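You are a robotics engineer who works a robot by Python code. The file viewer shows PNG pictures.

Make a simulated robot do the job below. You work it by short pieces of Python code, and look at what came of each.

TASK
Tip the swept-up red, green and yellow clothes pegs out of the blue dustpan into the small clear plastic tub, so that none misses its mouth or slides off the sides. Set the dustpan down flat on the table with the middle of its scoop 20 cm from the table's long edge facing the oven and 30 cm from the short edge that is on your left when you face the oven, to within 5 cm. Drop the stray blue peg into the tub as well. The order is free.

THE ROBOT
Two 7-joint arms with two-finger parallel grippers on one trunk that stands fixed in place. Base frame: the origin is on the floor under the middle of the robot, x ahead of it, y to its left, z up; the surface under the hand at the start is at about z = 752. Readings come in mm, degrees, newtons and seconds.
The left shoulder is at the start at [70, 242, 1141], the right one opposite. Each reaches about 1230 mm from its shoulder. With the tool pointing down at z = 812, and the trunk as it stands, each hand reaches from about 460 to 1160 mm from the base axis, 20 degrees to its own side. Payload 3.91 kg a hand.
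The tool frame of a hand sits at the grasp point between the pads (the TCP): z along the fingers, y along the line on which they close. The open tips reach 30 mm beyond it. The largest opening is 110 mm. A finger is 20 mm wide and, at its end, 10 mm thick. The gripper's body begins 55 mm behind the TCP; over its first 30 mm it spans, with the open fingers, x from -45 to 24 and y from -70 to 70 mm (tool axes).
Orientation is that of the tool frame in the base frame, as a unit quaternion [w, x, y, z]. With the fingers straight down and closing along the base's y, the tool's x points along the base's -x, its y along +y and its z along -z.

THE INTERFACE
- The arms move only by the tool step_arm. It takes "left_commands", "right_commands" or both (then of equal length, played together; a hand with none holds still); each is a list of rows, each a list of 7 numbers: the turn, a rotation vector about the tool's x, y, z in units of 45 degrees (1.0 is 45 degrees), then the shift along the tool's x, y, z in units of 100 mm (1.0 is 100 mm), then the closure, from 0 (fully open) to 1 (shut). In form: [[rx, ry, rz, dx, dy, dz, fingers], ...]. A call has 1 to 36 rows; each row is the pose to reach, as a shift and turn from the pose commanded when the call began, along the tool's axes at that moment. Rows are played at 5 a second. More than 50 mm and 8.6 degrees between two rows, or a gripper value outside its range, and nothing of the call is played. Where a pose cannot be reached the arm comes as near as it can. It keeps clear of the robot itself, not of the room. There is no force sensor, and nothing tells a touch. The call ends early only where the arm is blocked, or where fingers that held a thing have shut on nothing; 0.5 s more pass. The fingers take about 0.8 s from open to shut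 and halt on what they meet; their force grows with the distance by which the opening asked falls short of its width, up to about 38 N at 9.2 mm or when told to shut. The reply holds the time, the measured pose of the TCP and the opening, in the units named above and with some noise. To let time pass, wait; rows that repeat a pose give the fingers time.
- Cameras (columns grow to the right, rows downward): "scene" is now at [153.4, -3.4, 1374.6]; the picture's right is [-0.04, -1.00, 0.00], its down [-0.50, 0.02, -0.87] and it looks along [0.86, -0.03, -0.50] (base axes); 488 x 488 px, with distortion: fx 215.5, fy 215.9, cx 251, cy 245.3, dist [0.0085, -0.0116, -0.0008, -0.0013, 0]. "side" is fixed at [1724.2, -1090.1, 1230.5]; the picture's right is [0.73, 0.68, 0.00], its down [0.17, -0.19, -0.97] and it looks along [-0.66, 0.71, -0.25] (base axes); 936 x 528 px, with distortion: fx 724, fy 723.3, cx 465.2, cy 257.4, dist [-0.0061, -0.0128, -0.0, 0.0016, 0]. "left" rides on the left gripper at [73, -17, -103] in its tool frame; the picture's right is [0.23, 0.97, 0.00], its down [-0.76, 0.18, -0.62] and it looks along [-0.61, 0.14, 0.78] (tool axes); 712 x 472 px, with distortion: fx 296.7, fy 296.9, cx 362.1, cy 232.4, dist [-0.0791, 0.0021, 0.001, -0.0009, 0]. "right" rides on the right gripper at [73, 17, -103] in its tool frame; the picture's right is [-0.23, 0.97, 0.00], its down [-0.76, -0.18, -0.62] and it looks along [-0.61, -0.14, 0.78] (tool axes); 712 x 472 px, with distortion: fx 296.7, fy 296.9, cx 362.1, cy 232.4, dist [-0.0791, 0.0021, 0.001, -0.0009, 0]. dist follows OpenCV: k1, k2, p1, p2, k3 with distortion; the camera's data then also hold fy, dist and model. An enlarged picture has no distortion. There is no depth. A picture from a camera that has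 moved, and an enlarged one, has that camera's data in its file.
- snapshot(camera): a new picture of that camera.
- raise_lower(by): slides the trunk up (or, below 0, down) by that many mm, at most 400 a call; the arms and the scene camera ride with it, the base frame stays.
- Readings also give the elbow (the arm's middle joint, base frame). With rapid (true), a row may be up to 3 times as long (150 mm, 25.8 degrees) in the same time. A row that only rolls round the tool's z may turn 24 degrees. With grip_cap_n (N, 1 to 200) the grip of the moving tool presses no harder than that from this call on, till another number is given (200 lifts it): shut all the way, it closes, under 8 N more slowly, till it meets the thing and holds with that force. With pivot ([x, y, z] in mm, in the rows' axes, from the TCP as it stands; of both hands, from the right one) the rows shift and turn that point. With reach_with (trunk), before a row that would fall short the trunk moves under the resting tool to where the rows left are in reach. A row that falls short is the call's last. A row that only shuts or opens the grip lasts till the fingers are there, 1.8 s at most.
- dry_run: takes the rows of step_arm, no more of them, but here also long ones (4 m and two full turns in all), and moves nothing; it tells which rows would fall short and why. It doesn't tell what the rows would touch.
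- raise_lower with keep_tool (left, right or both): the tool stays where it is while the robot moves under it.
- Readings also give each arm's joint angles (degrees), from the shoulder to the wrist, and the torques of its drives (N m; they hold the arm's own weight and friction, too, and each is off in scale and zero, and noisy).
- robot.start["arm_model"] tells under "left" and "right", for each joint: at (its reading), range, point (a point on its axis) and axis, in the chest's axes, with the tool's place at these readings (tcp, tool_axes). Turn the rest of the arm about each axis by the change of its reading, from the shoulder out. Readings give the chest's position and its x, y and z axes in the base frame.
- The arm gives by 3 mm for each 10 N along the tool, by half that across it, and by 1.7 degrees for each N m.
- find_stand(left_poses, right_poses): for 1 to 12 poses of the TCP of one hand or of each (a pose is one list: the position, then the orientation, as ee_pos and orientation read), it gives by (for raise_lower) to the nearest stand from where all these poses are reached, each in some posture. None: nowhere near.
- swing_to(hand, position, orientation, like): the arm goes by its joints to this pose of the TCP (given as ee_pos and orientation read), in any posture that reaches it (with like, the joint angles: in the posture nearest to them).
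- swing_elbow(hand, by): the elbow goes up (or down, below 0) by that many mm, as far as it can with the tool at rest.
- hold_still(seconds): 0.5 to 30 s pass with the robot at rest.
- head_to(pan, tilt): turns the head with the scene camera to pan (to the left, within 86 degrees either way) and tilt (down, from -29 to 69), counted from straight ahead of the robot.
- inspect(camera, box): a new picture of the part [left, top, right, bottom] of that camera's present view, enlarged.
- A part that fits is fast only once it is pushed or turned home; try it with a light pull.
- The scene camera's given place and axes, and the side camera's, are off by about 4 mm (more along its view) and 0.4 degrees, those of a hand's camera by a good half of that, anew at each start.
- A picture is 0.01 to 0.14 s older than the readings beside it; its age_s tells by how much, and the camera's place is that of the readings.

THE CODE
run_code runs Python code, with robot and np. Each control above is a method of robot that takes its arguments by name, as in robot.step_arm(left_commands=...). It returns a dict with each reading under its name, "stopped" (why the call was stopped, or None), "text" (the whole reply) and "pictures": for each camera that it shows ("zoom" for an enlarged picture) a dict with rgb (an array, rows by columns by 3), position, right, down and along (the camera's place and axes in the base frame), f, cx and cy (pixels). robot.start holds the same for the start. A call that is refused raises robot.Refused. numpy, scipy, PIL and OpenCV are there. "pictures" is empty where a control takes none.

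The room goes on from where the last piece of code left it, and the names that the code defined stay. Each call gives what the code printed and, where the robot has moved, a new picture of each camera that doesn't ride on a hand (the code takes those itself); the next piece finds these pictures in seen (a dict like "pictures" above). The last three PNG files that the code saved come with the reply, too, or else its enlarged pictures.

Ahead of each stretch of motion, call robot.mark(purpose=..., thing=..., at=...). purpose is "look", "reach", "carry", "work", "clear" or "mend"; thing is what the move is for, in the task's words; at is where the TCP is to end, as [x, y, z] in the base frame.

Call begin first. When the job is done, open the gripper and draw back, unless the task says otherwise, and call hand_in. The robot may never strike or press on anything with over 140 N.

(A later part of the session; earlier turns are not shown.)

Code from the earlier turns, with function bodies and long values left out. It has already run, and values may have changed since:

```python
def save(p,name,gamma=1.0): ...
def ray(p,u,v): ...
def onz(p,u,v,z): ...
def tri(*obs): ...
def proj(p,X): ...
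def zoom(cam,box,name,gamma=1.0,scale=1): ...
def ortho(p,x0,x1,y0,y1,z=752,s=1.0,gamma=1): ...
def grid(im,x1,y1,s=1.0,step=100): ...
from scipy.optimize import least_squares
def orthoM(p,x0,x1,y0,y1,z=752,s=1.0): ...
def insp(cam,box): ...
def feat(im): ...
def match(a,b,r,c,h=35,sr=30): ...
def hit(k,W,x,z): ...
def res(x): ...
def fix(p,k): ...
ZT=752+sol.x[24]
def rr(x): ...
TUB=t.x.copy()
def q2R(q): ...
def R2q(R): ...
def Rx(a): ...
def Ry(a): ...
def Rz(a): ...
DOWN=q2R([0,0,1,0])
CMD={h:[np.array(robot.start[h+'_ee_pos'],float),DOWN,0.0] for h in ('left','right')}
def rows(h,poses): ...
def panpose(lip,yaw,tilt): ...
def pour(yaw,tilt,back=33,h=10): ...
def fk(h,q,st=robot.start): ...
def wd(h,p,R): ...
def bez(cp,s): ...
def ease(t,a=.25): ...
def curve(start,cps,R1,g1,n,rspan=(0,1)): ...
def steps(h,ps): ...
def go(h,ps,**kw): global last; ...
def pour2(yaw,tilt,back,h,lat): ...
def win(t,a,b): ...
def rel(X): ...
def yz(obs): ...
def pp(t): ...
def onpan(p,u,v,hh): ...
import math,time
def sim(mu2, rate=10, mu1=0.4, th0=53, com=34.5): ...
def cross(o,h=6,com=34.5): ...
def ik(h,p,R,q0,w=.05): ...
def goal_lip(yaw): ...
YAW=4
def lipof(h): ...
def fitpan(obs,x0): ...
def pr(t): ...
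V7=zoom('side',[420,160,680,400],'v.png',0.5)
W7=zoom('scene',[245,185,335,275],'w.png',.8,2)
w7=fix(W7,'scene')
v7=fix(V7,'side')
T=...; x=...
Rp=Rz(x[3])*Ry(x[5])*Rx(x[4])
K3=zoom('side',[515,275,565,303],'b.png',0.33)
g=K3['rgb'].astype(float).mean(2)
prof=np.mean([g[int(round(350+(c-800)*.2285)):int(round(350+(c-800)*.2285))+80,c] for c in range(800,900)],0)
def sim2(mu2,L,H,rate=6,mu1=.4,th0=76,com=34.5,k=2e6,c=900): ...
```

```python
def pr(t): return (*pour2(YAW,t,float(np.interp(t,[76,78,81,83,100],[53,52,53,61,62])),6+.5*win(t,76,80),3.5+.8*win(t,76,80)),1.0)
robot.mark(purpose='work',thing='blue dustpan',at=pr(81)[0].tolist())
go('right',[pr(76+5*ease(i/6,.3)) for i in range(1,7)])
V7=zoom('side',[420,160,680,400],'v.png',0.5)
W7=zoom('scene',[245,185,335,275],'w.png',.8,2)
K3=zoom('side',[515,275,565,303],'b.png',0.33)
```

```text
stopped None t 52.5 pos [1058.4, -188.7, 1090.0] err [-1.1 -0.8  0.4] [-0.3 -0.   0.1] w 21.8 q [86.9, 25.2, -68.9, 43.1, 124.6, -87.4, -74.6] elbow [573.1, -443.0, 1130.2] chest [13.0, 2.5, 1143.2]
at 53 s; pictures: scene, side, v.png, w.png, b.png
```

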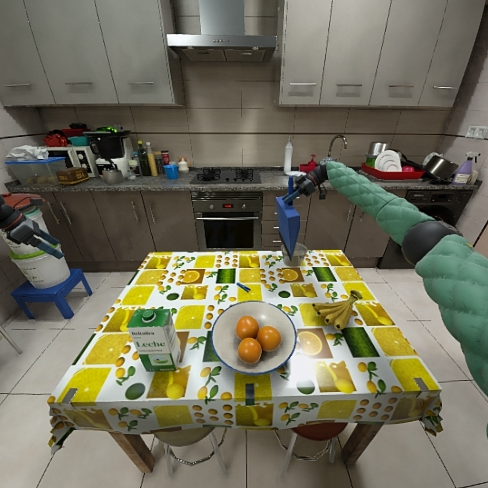

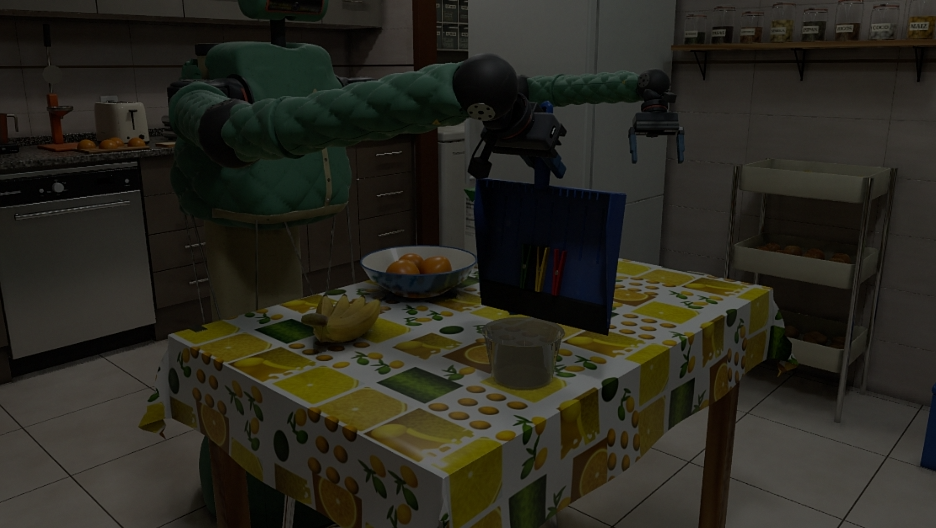

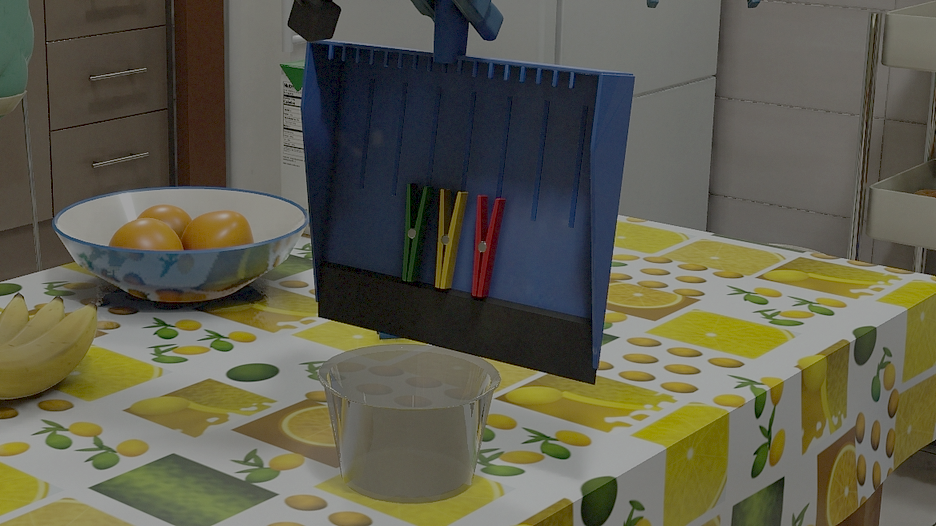

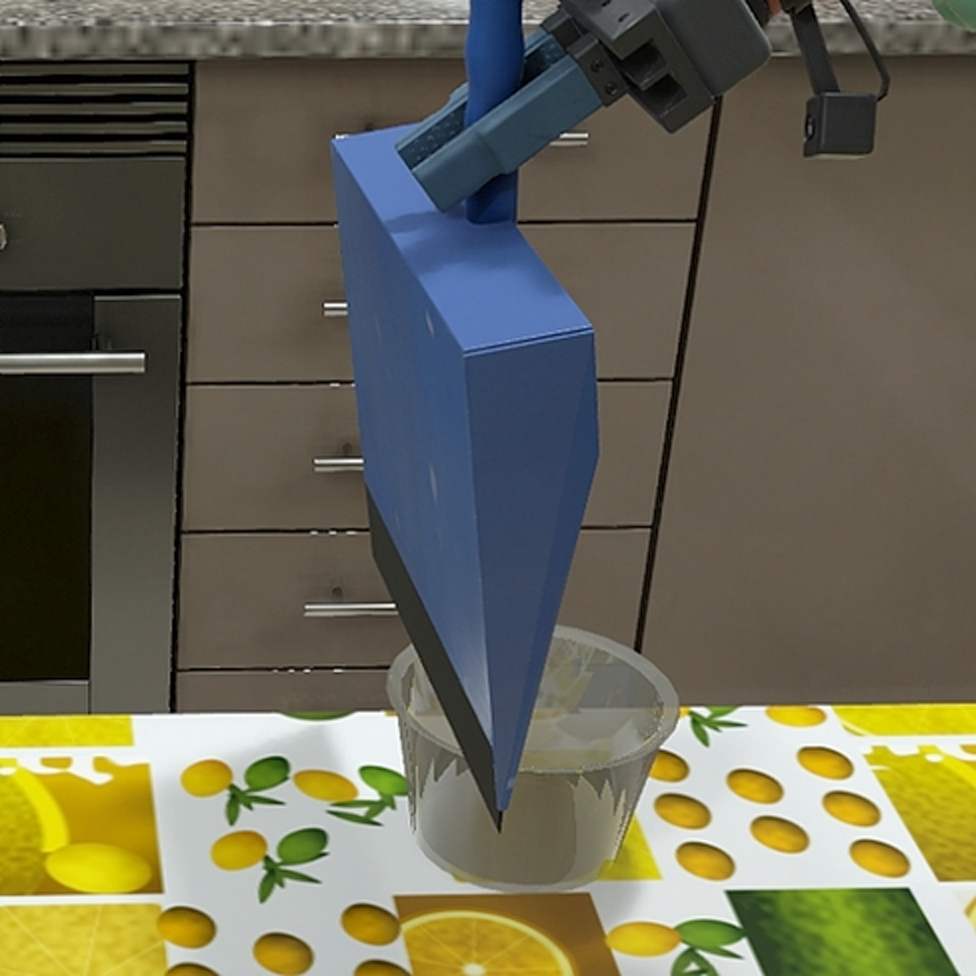

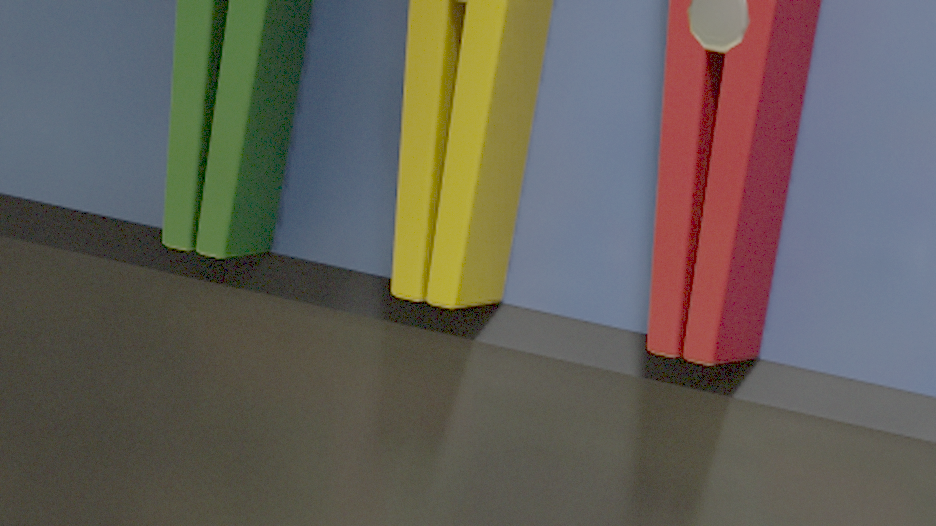

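```python
seq=[(81.2,54.5),(81.6,57),(82.1,59.3),(82.8,60.5),(83.7,61),(84.7,61),(85.7,61),(86.7,61),(87.7,61),(88.5,61),(89,61)]
ps=[(*pour2(YAW,t,b,6.5,4.5),1.0) for t,b in seq]
robot.mark(purpose='work',thing='blue dustpan',at=ps[-1][0].tolist())
go('right',ps)
V7=zoom('side',[420,160,680,400],'v.png',0.5)
W7=zoom('scene',[258,225,322,289],'w.png',.8,2)
K3=zoom('side',[465,305,585,395],'b.png',0.45)
```

```text
stopped None t 55.0 pos [1061.5, -215.3, 1085.8] err [-0.1 -0.1 -1.2] [-0.1  0.2  0.2] w 21.8 q [85.4, 26.1, -66.9, 40.3, 131.1, -88.3, -77.8] elbow [572.5, -449.9, 1114.0] chest [12.9, 2.2, 1138.8]
at 55 s; pictures: scene, side, v.png, w.png, b.png
```

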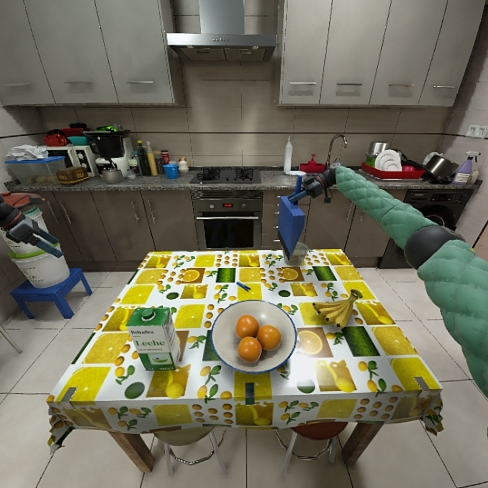

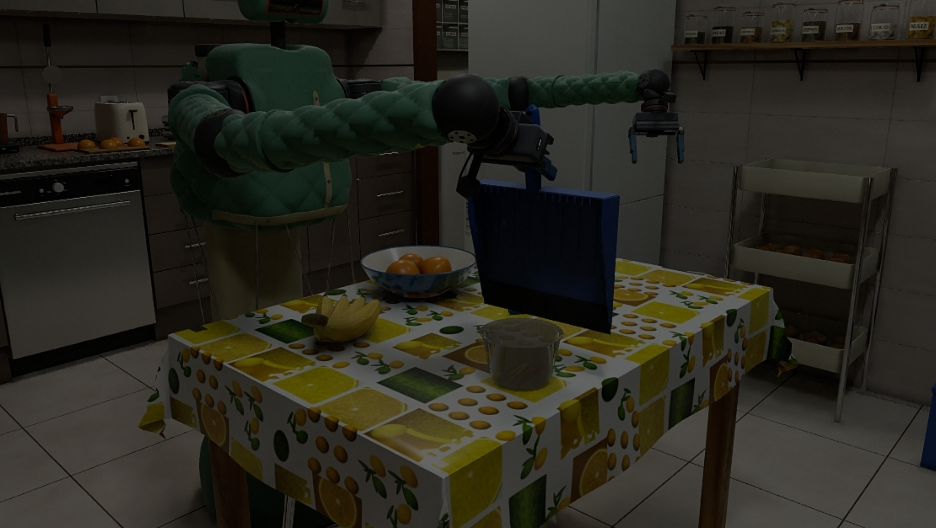

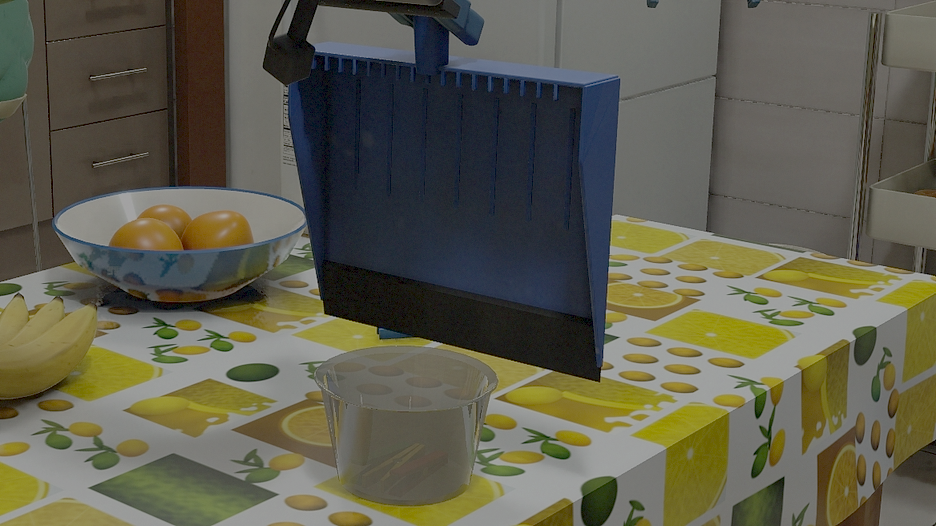

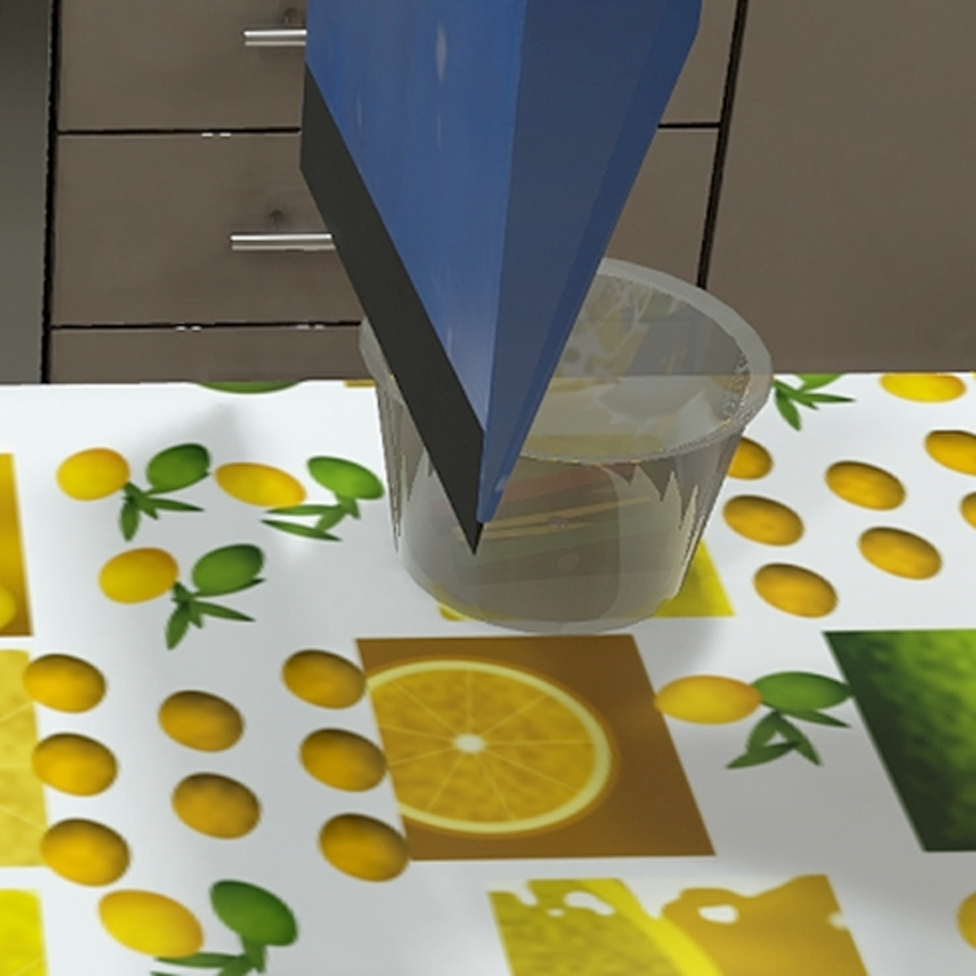

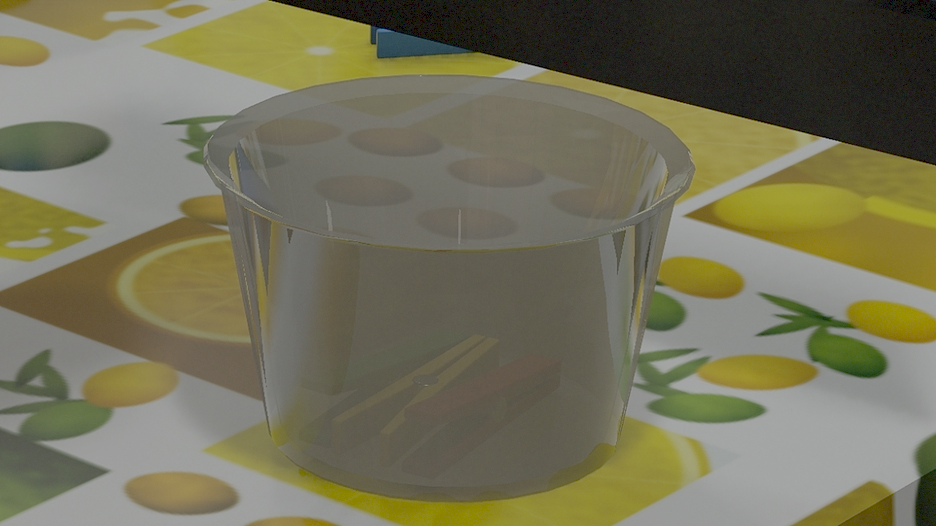

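```python
l0=lipof('right'); l1=goal_lip(42)+[2,2,-.3]
N=23; ps=[]
for i in range(1,N+1):
    t=i/N; lip=bez([l0,l0+[-25,50,22],l1+[-5,-50,85],l1+[0,0,35],l1],ease(t,.28))
    ps.append((*panpose(lip,YAW+(42-YAW)*win(t,.1,.75),89*(1-min(1,ease(t/.76,.22)))),1.0))
print(steps('right',ps),max(wd('right',p,R) for p,R,g in ps))
while steps('right',ps)[0]>49.5 or steps('right',ps)[1]>8.5:
    N+=1; ps=[]
    for i in range(1,N+1):
        t=i/N; lip=bez([l0,l0+[-25,50,22],l1+[-5,-50,85],l1+[0,0,35],l1],ease(t,.28))
        ps.append((*panpose(lip,YAW+(42-YAW)*win(t,.1,.75),89*(1-min(1,ease(t/.76,.22)))),1.0))
r=robot.dry_run(right_commands=rows('right',ps));print(N,r['text']);assert 'every row' in r['text']
robot.mark(purpose='carry',thing='blue dustpan',at=ps[-1][0].tolist())
go('right',ps)
V6=zoom('side',[500,200,720,340],'v.png',0.5)
W6=zoom('scene',[150,215,260,325],'w.png',.8,2)
RP4=robot.snapshot(camera='right')['pictures']['right'];save(RP4,'r1.png')
```

```text
(np.float64(56.0), np.float64(7.6)) 1012.0
27 every row is in reach
stopped None t 60.5 pos [879.7, 322.2, 791.9] err [-2.6 -0.5  1.2] [-0.3  0.  -0. ] w 21.8 q [89.0, -19.5, -114.9, 46.8, 80.3, -83.3, -62.2] elbow [569.7, -29.3, 1117.0] chest [11.6, 8.2, 1140.1]
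at 61 s; pictures: scene, side, v.png, w.png, r1.png
```

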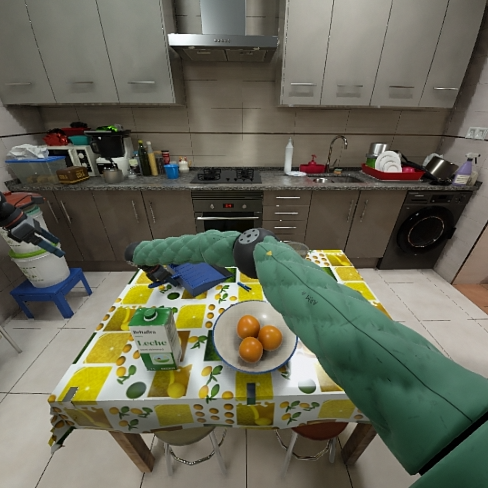

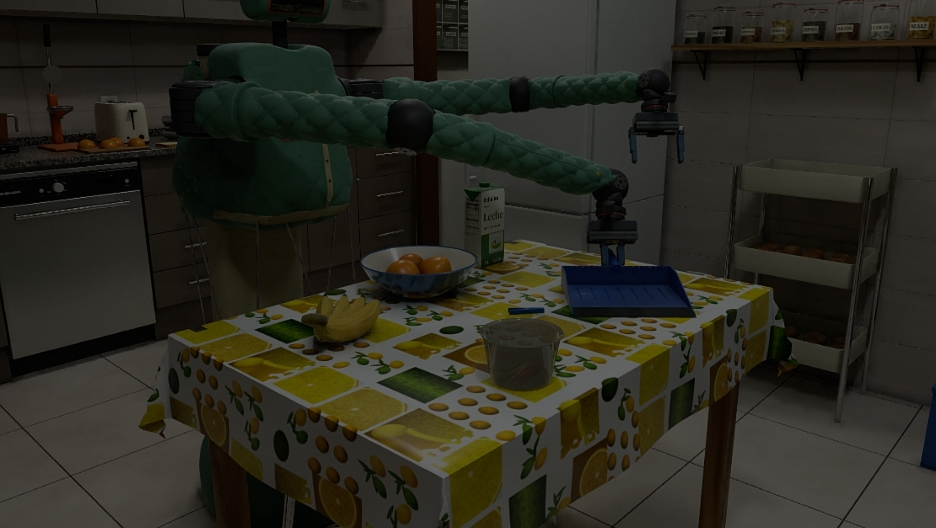

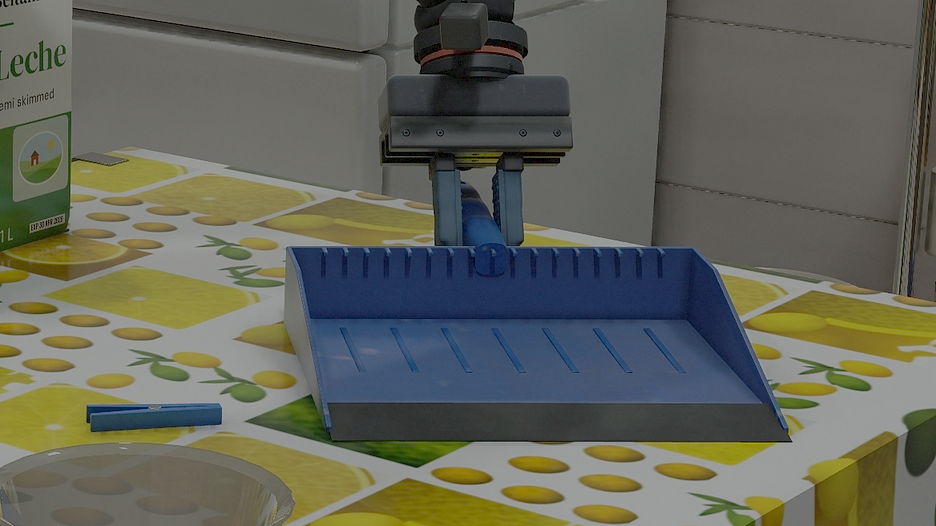

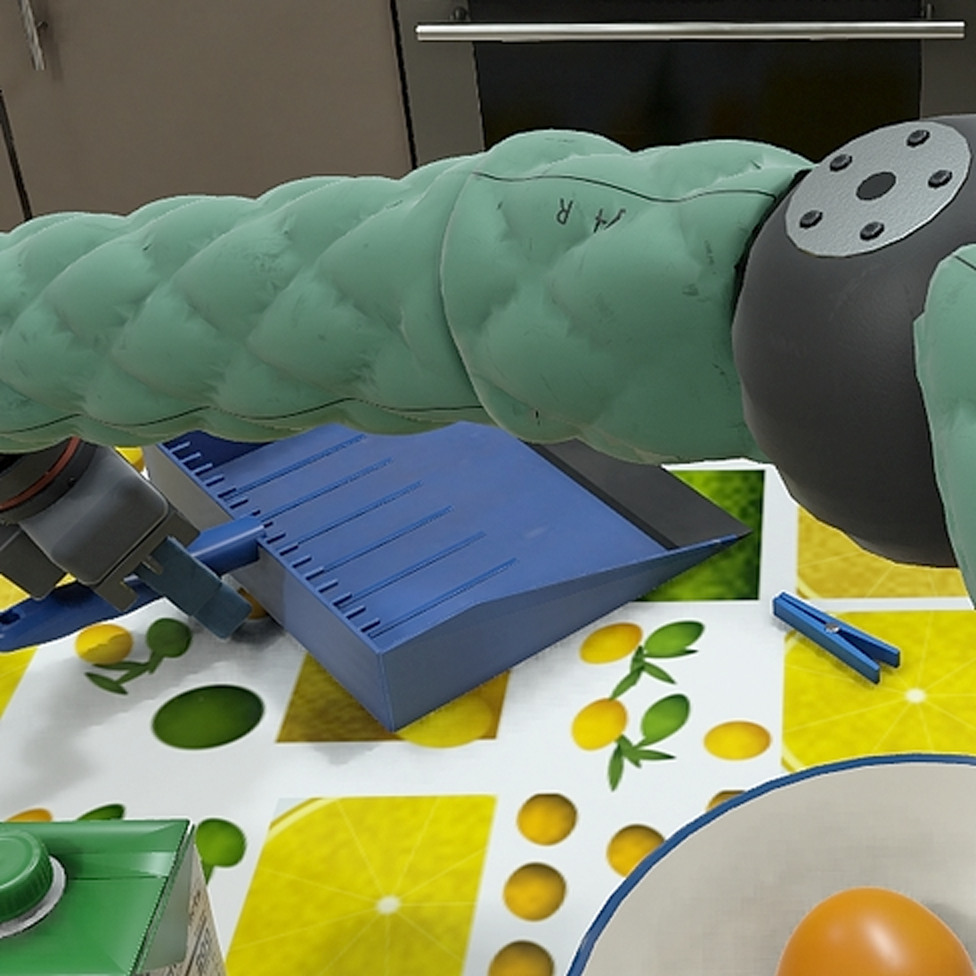

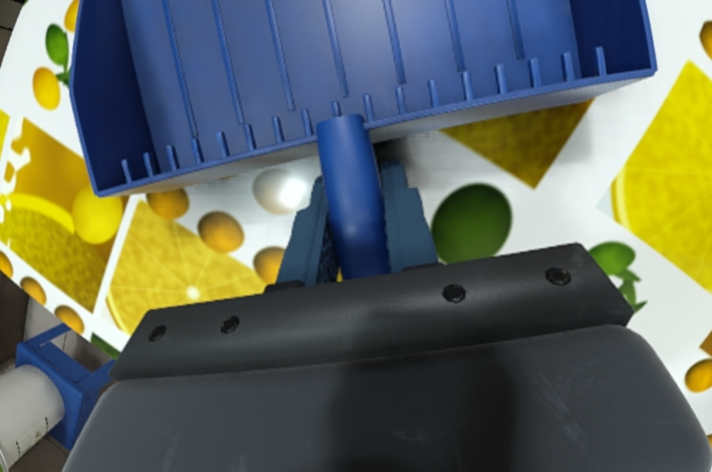

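```python
p0,R0,_=CMD['right'];z0=R0.apply([0,0,1])
Rpeg=Rz(48.5)*DOWN; peg=np.array([873.5,16.3,783]); prep=peg+[0,0,40]
st=(p0,R0,.55)
arc=curve(st,[p0-115*z0,p0-120*z0+[10,-60,0],prep+[0,20,95],prep],Rpeg,.62,16,(.22,1))
ps=[st]+arc
print(steps('right',ps),[p.round().tolist() for p,R,g in ps])
n=16
while steps('right',ps)[0]>49.5 or steps('right',ps)[1]>8.5:
    n+=1; ps=[st]+curve(st,[p0-115*z0,p0-120*z0+[10,-60,0],prep+[0,20,95],prep],Rpeg,.62,n,(.22,1))
r=robot.dry_run(right_commands=rows('right',ps+[(peg,Rpeg,1)]));print(n,r['text']);assert 'every row' in r['text']
robot.mark(purpose='clear',thing='blue dustpan',at=p0.tolist())
go('right',ps[:1])
robot.mark(purpose='reach',thing='stray blue peg',at=peg.tolist())
go('right',ps[1:])
RP5=robot.snapshot(camera='right')['pictures']['right'];save(RP5,'r1.png')
V8=zoom('side',[470,260,590,330],'v.png',0.5)
W8=zoom('scene',[215,250,275,310],'w.png',.8,2)
```

```text
(np.float64(45.4), np.float64(9.3)) [[882.0, 323.0, 791.0], [881.0, 324.0, 795.0], [877.0, 328.0, 807.0], [871.0, 332.0, 824.0], [865.0, 331.0, 844.0], [861.0, 321.0, 862.0], [859.0, 301.0, 875.0], [859.0, 272.0, 884.0], [860.0, 235.0, 890.0], [862.0, 193.0, 891.0], [865.0, 148.0, 889.0], [868.0, 103.0, 882.0], [871.0, 63.0, 869.0], [873.0, 35.0, 853.0], [873.0, 22.0, 838.0], [873.0, 17.0, 827.0], [874.0, 16.0, 823.0]]
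18 every row is in reach
stopped None t 61.1 pos [881.0, 321.9, 789.5] err [-1.3 -0.8 -1.2] [-0.3  0.  -0. ] w 49.6 q [88.9, -19.5, -114.9, 46.7, 80.2, -83.3, -62.3] elbow [567.6, -31.6, 1114.6] chest [11.5, 8.1, 1140.1]
stopped None t 65.0 pos [869.6, 13.9, 823.8] err [-3.9 -2.4  0.8] [ 0.  -0.1 -0.1] w 43.8 q [90.2, 20.3, -103.2, 81.3, 91.8, -76.6, 12.4] elbow [591.8, -398.7, 1134.2] chest [10.8, 4.1, 1139.6]
at 65 s; pictures: scene, side, r1.png, v.png, w.png
```

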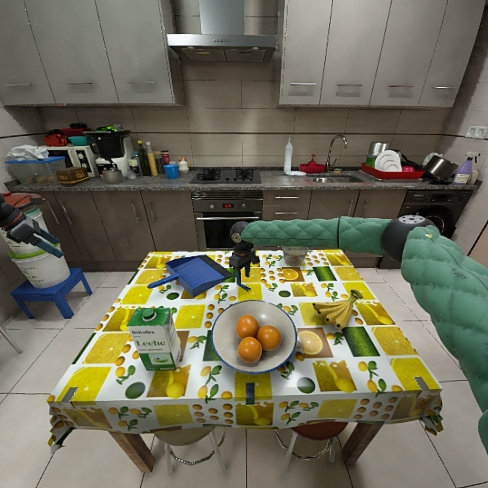

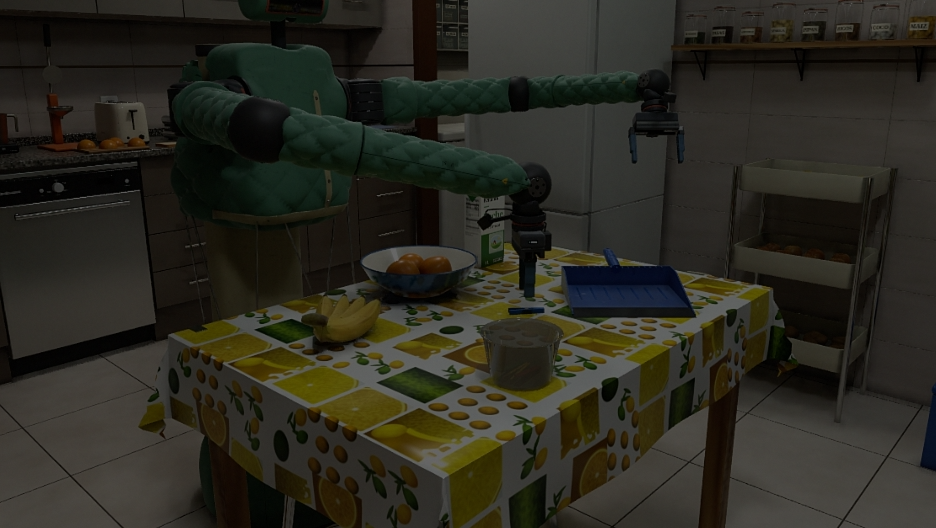

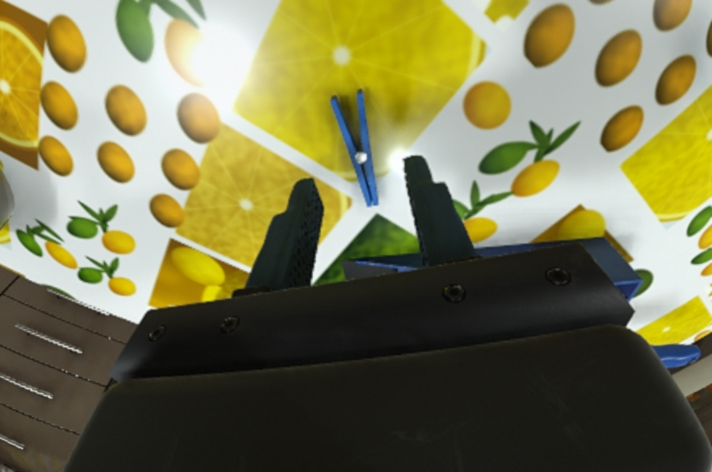

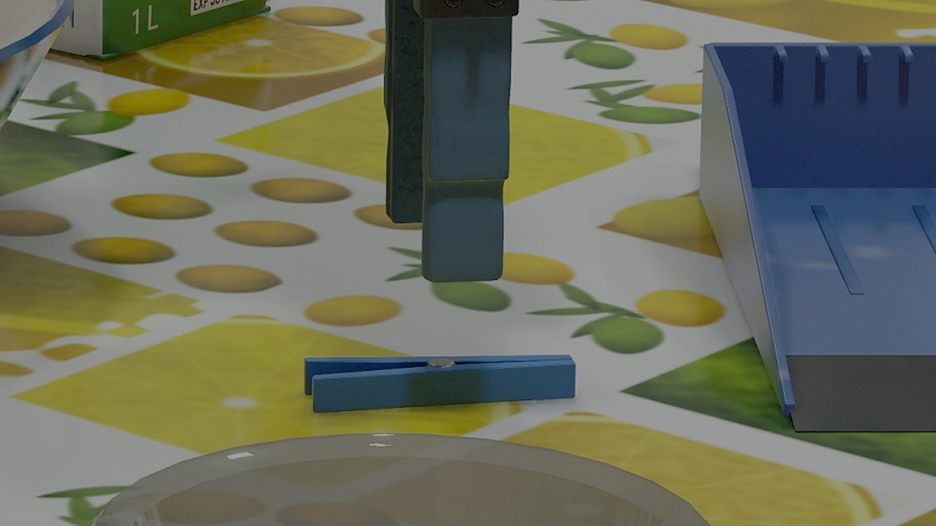

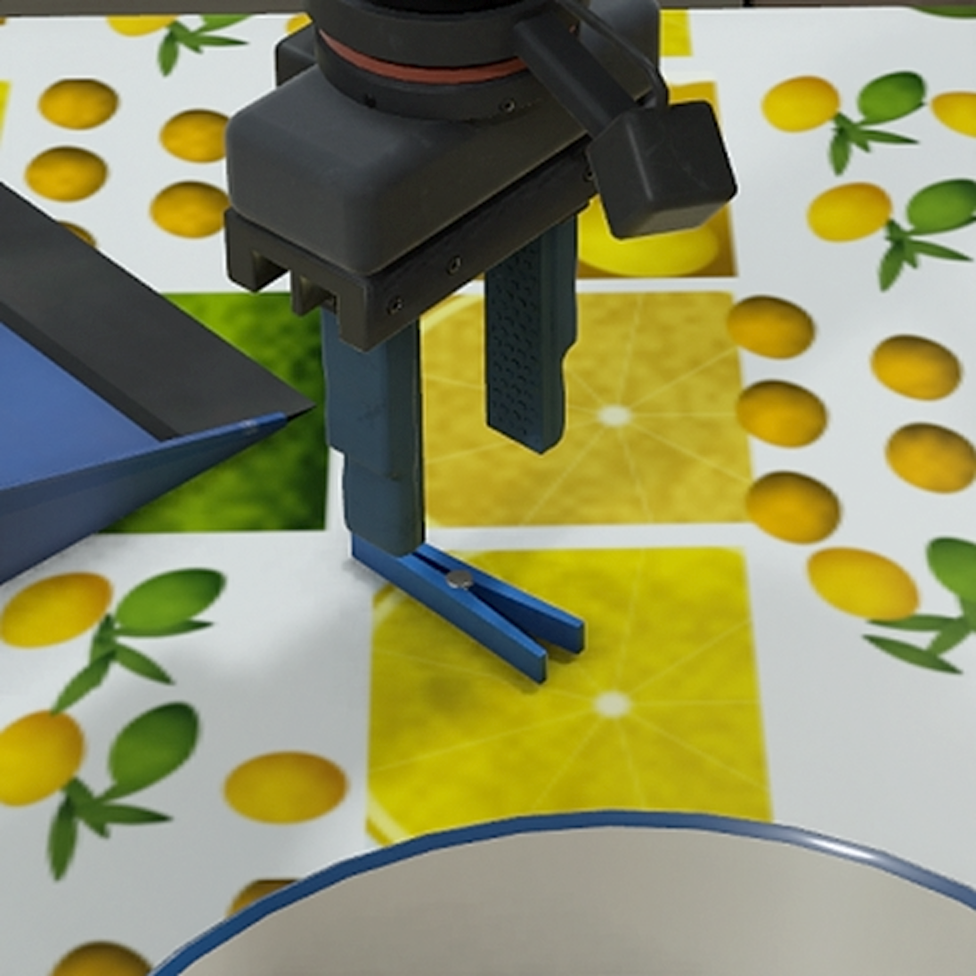

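```python
w8=fix(W8,'scene');v8=fix(V8,'side');rp=fix(RP5,'right')
print('spring',tri((w8,459,579),(v8,441,361)),'tipA',tri((w8,553,449),(v8,426,281)),'tipB',tri((w8,420,551),(v8,391,222)))
print('hand',onz(rp,362,158,760.5),onz(rp,372,205,760.5),onz(rp,347,95,760.5))
k3=fix(zoom('side',[465,305,585,395],'b.png',0.45),'side')
rimU2=[(203,157),(695,166),(440,75),(450,246)]
t2=least_squares(lambda x:[np.hypot(*(onz(k3,u,v,TUB[2])[:2]-x))-TUB[3] for u,v in rimU2],TUB[:2]);print(t2.x,t2.fun)
```

```text
spring (array([871.2,  12.2, 760.3]), [0.5, 0.5]) tipA (array([885.4, -13. , 792. ]), [0.5, 0.5]) tipB (array([845.8,  21.7, 791.9]), [0.6, 0.6])
hand [871.87916799  12.85601827 760.5       ] [895.57861878  37.62873389 760.5       ] [846.89472217 -14.35410861 760.5       ]
[1061.10208467 -243.66402655] [ 0.04340128  0.02655157 -0.63218276 -0.63660228]
at 65 s; pictures: b.png
```

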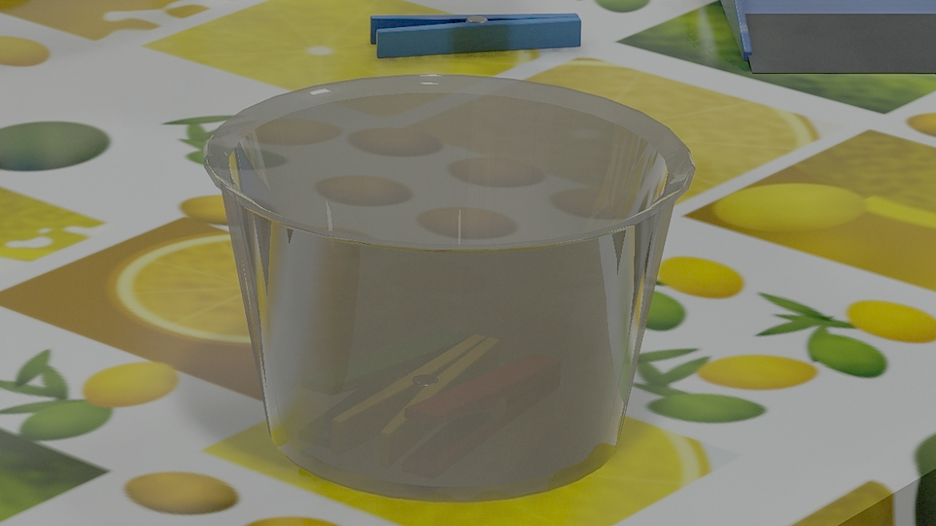

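```python
peg=np.array([875,19,784.])
robot.mark(purpose='reach',thing='stray blue peg',at=peg.tolist())
go('right',curve(CMD['right'],[peg],Rpeg,.72,5)+[(peg,Rpeg,1.0)]*2,grip_cap_n=22)
RP5=robot.snapshot(camera='right')['pictures']['right'];save(RP5,'r1.png')
V8=zoom('side',[470,260,590,330],'v.png',0.5)
```

```text
stopped None t 67.8 pos [871.4, 17.1, 784.5] err [-3.6 -1.9  0.5] [-0.   0.1  0. ] w 12.2 q [88.0, 19.3, -104.4, 79.4, 90.6, -74.5, 11.9] elbow [589.3, -386.0, 1113.9] chest [11.0, 5.0, 1140.8]
at 68 s; pictures: scene, side, r1.png, v.png
```

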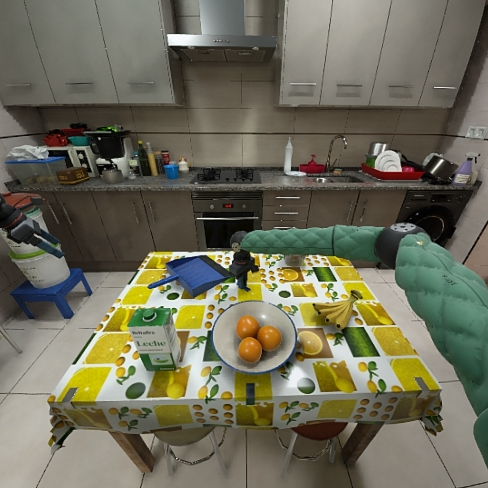

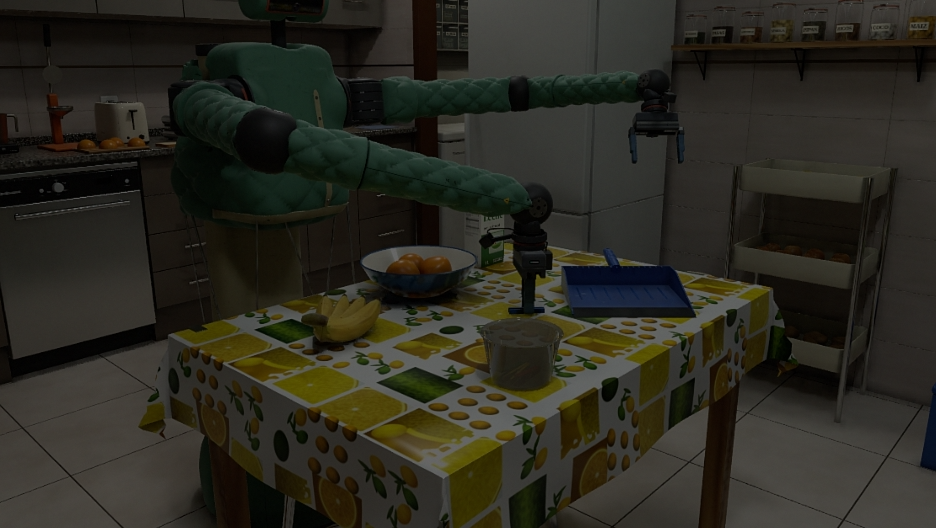

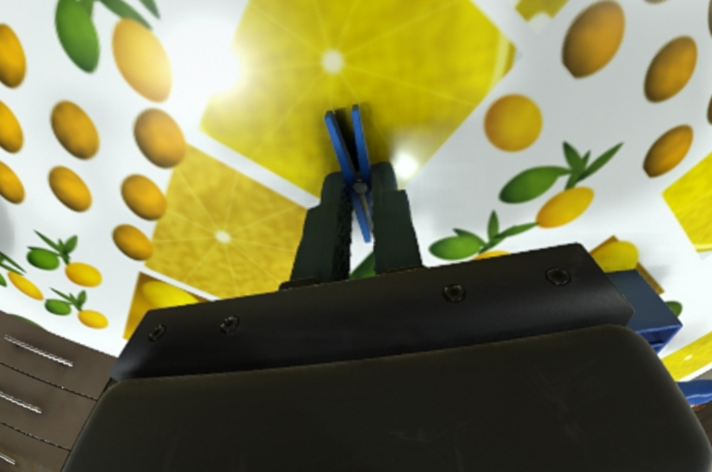

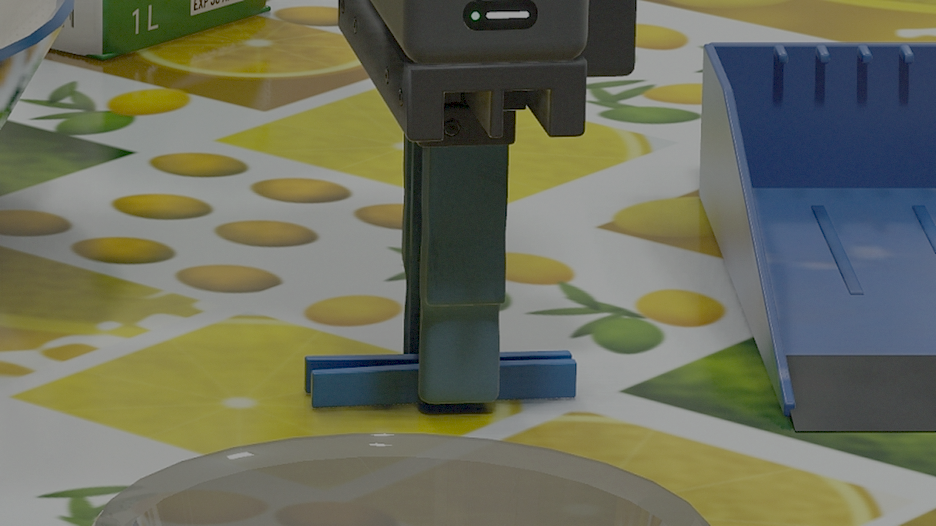

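```python
drop=np.array([1063.5,-241,846.])
ps=curve(CMD['right'],[peg+[0,0,110],drop+[-50,70,85],drop+[0,0,75],drop],Rpeg,1,16)
print(steps('right',ps),[(round(np.hypot(*(p-drop)[:2])),round(p[2]-35)) for p,R,g in ps])
r=robot.dry_run(right_commands=rows('right',ps));assert 'every row' in r['text']
assert all(p[2]-35>838 for p,R,g in ps if 9<np.hypot(*(p-drop)[:2])<120)
robot.mark(purpose='carry',thing='stray blue peg',at=drop.tolist())
go('right',ps)
RP5=robot.snapshot(camera='right')['pictures']['right'];save(RP5,'r1.png',.8)
V8=zoom('side',[455,280,595,395],'v.png',0.5)
```

```text
(np.float64(43.6), np.float64(0.0)) [(321, 754), (319, 767), (310, 786), (289, 811), (255, 833), (216, 850), (174, 862), (133, 870), (94, 872), (61, 870), (34, 863), (15, 850), (5, 836), (1, 823), (0, 814), (0, 811)]
stopped None t 71.4 pos [1061.2, -241.5, 846.1] err [-2.3 -0.5  0.1] [-0.   0.1  0. ] w 12.1 q [88.4, 22.0, -100.0, 46.3, 96.2, -80.9, -24.6] elbow [583.6, -411.0, 1117.0] chest [11.9, 3.1, 1139.0]
at 71 s; pictures: scene, side, r1.png, v.png
```

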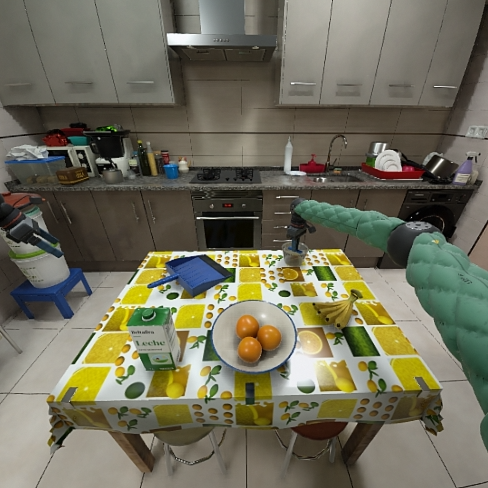

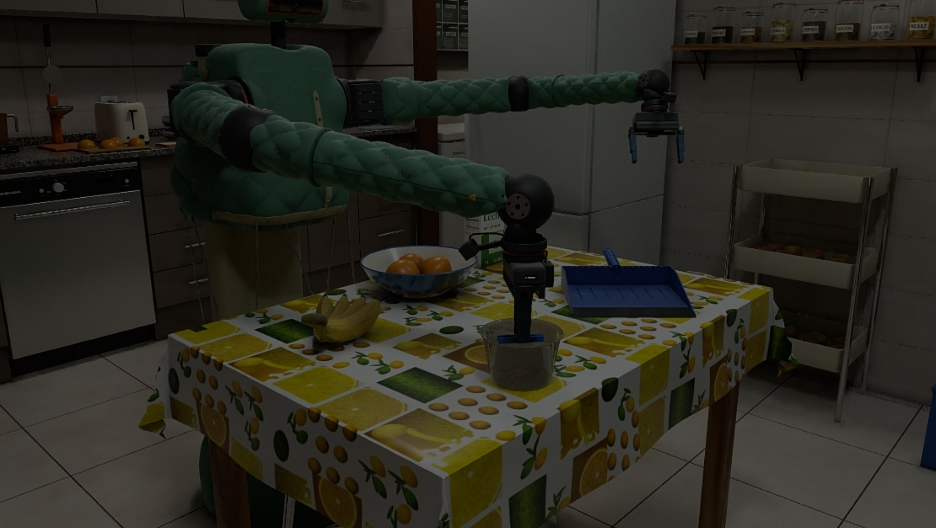

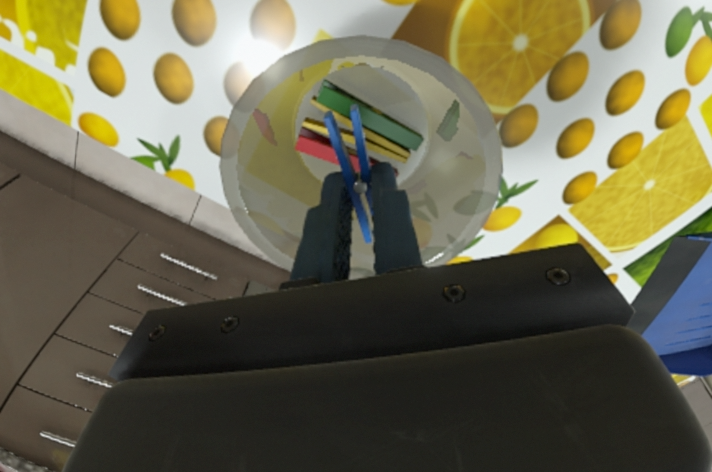

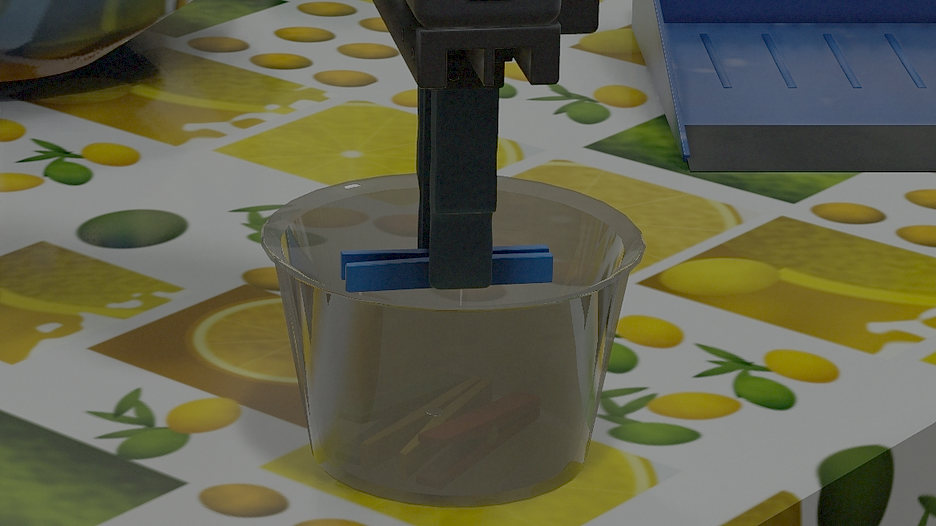

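```python
home=np.array([900,-330,1040.])
robot.mark(purpose='clear',thing='stray blue peg',at=home.tolist())
go('right',[(drop,Rpeg,.65)])
RZ=zoom('right',[200,20,520,280],'r1.png',.8)
ps=curve(CMD['right'],[drop+[0,0,150],home],Rpeg,0,11,(.35,1))
print(steps('right',ps))
go('right',ps)
V9=zoom('side',[460,235,730,400],'v.png',0.5)
W9=zoom('scene',[135,200,315,380],'w.png',.9,2)
```

```text
stopped None t 72.2 pos [1062.1, -241.4, 846.5] err [-1.4 -0.4  0.5] [-0.2  0.2  0. ] w 38.0 q [88.4, 21.9, -100.0, 46.0, 96.2, -81.0, -24.7] elbow [586.4, -409.9, 1116.9] chest [11.9, 3.1, 1139.0]
(np.float64(37.7), np.float64(0.0))
stopped None t 75.2 pos [898.4, -328.8, 1039.9] err [-1.6  1.2 -0.1] [-0.2  0.2  0. ] w 109.8 q [103.1, 45.3, -99.8, 82.9, 99.0, -90.6, -11.7] elbow [465.4, -603.0, 1229.9] chest [11.5, 1.2, 1140.9]
at 75 s; pictures: scene, side, r1.png, v.png, w.png
```

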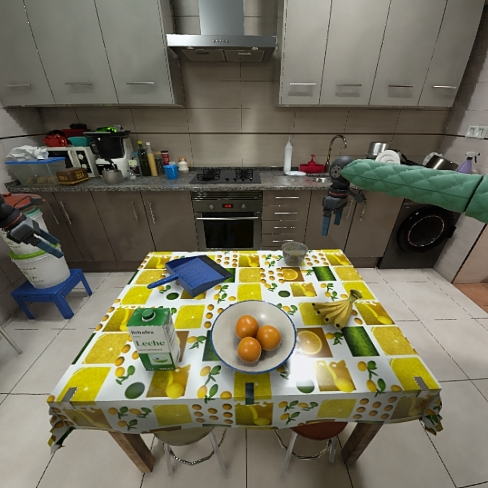

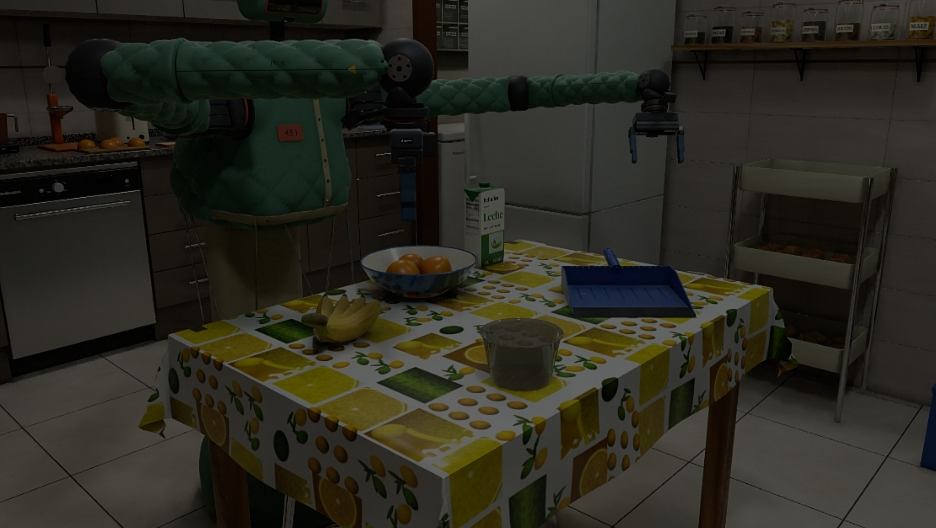

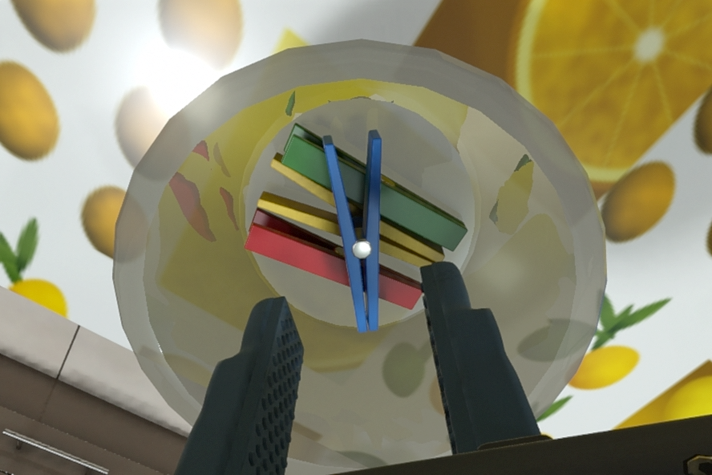

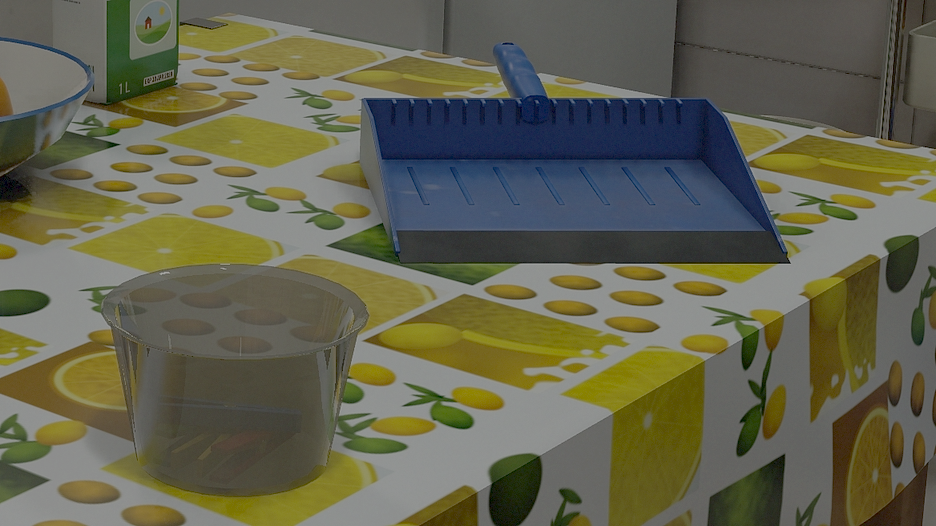

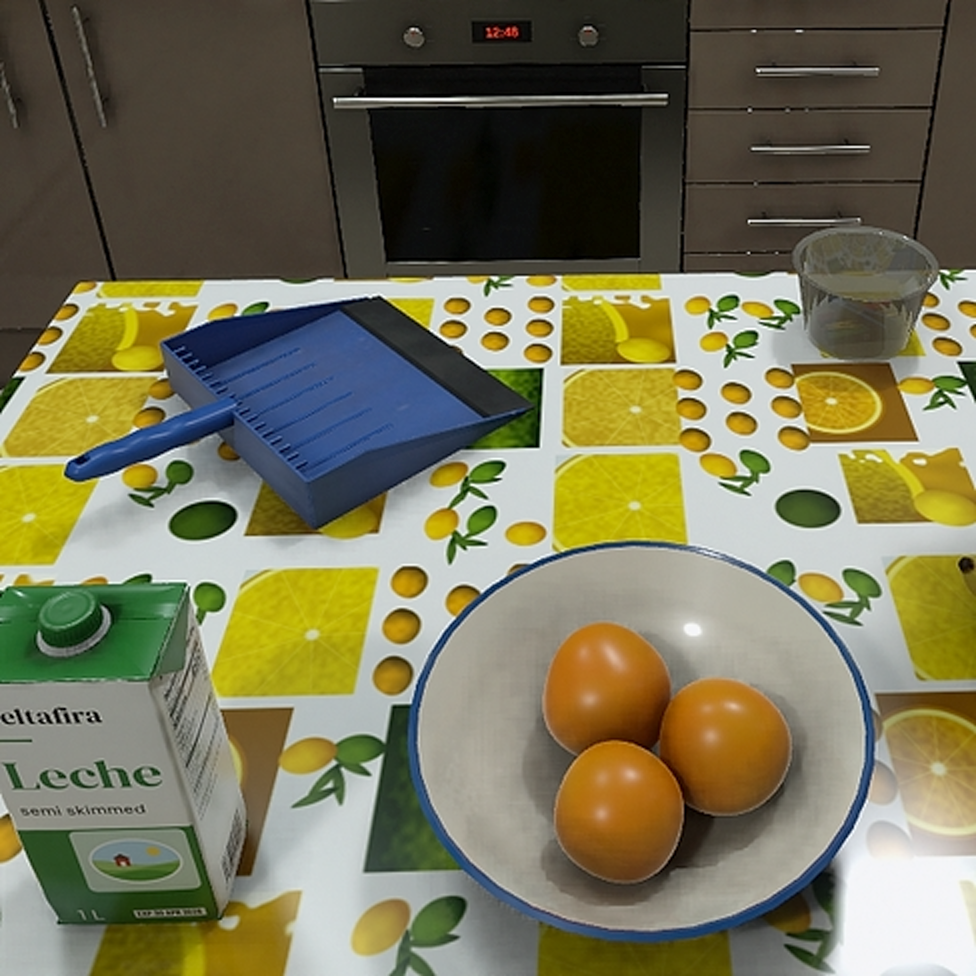

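```python
w9=fix(W9,'scene');v9=fix(V9,'side')
cs=np.array([tri((w9,*a),(v9,*b))[0] for a,b in [((379,296),(791,263)),((536,407),(399,263)),((309,481),(362,99)),((160,343),(708,99))]])
cn=onz(w9,77,281,ZT);m=cs.mean(0);print(cs,cn,m,cn[:2]-m[:2])
```

```text
[[1138.5  215.1  750. ]
 [ 957.5   53.2  750. ]
 [ 815.1  211.6  797.6]
 [ 995.8  375.7  796.9]] [1174.04373176  522.981059    750.34779779] [976.725 213.9   773.625] [197.31873176 309.081059  ]
at 75 s; pictures: none, as the robot has not moved
```

Request:
hand_in()

```text
Handed in.
```

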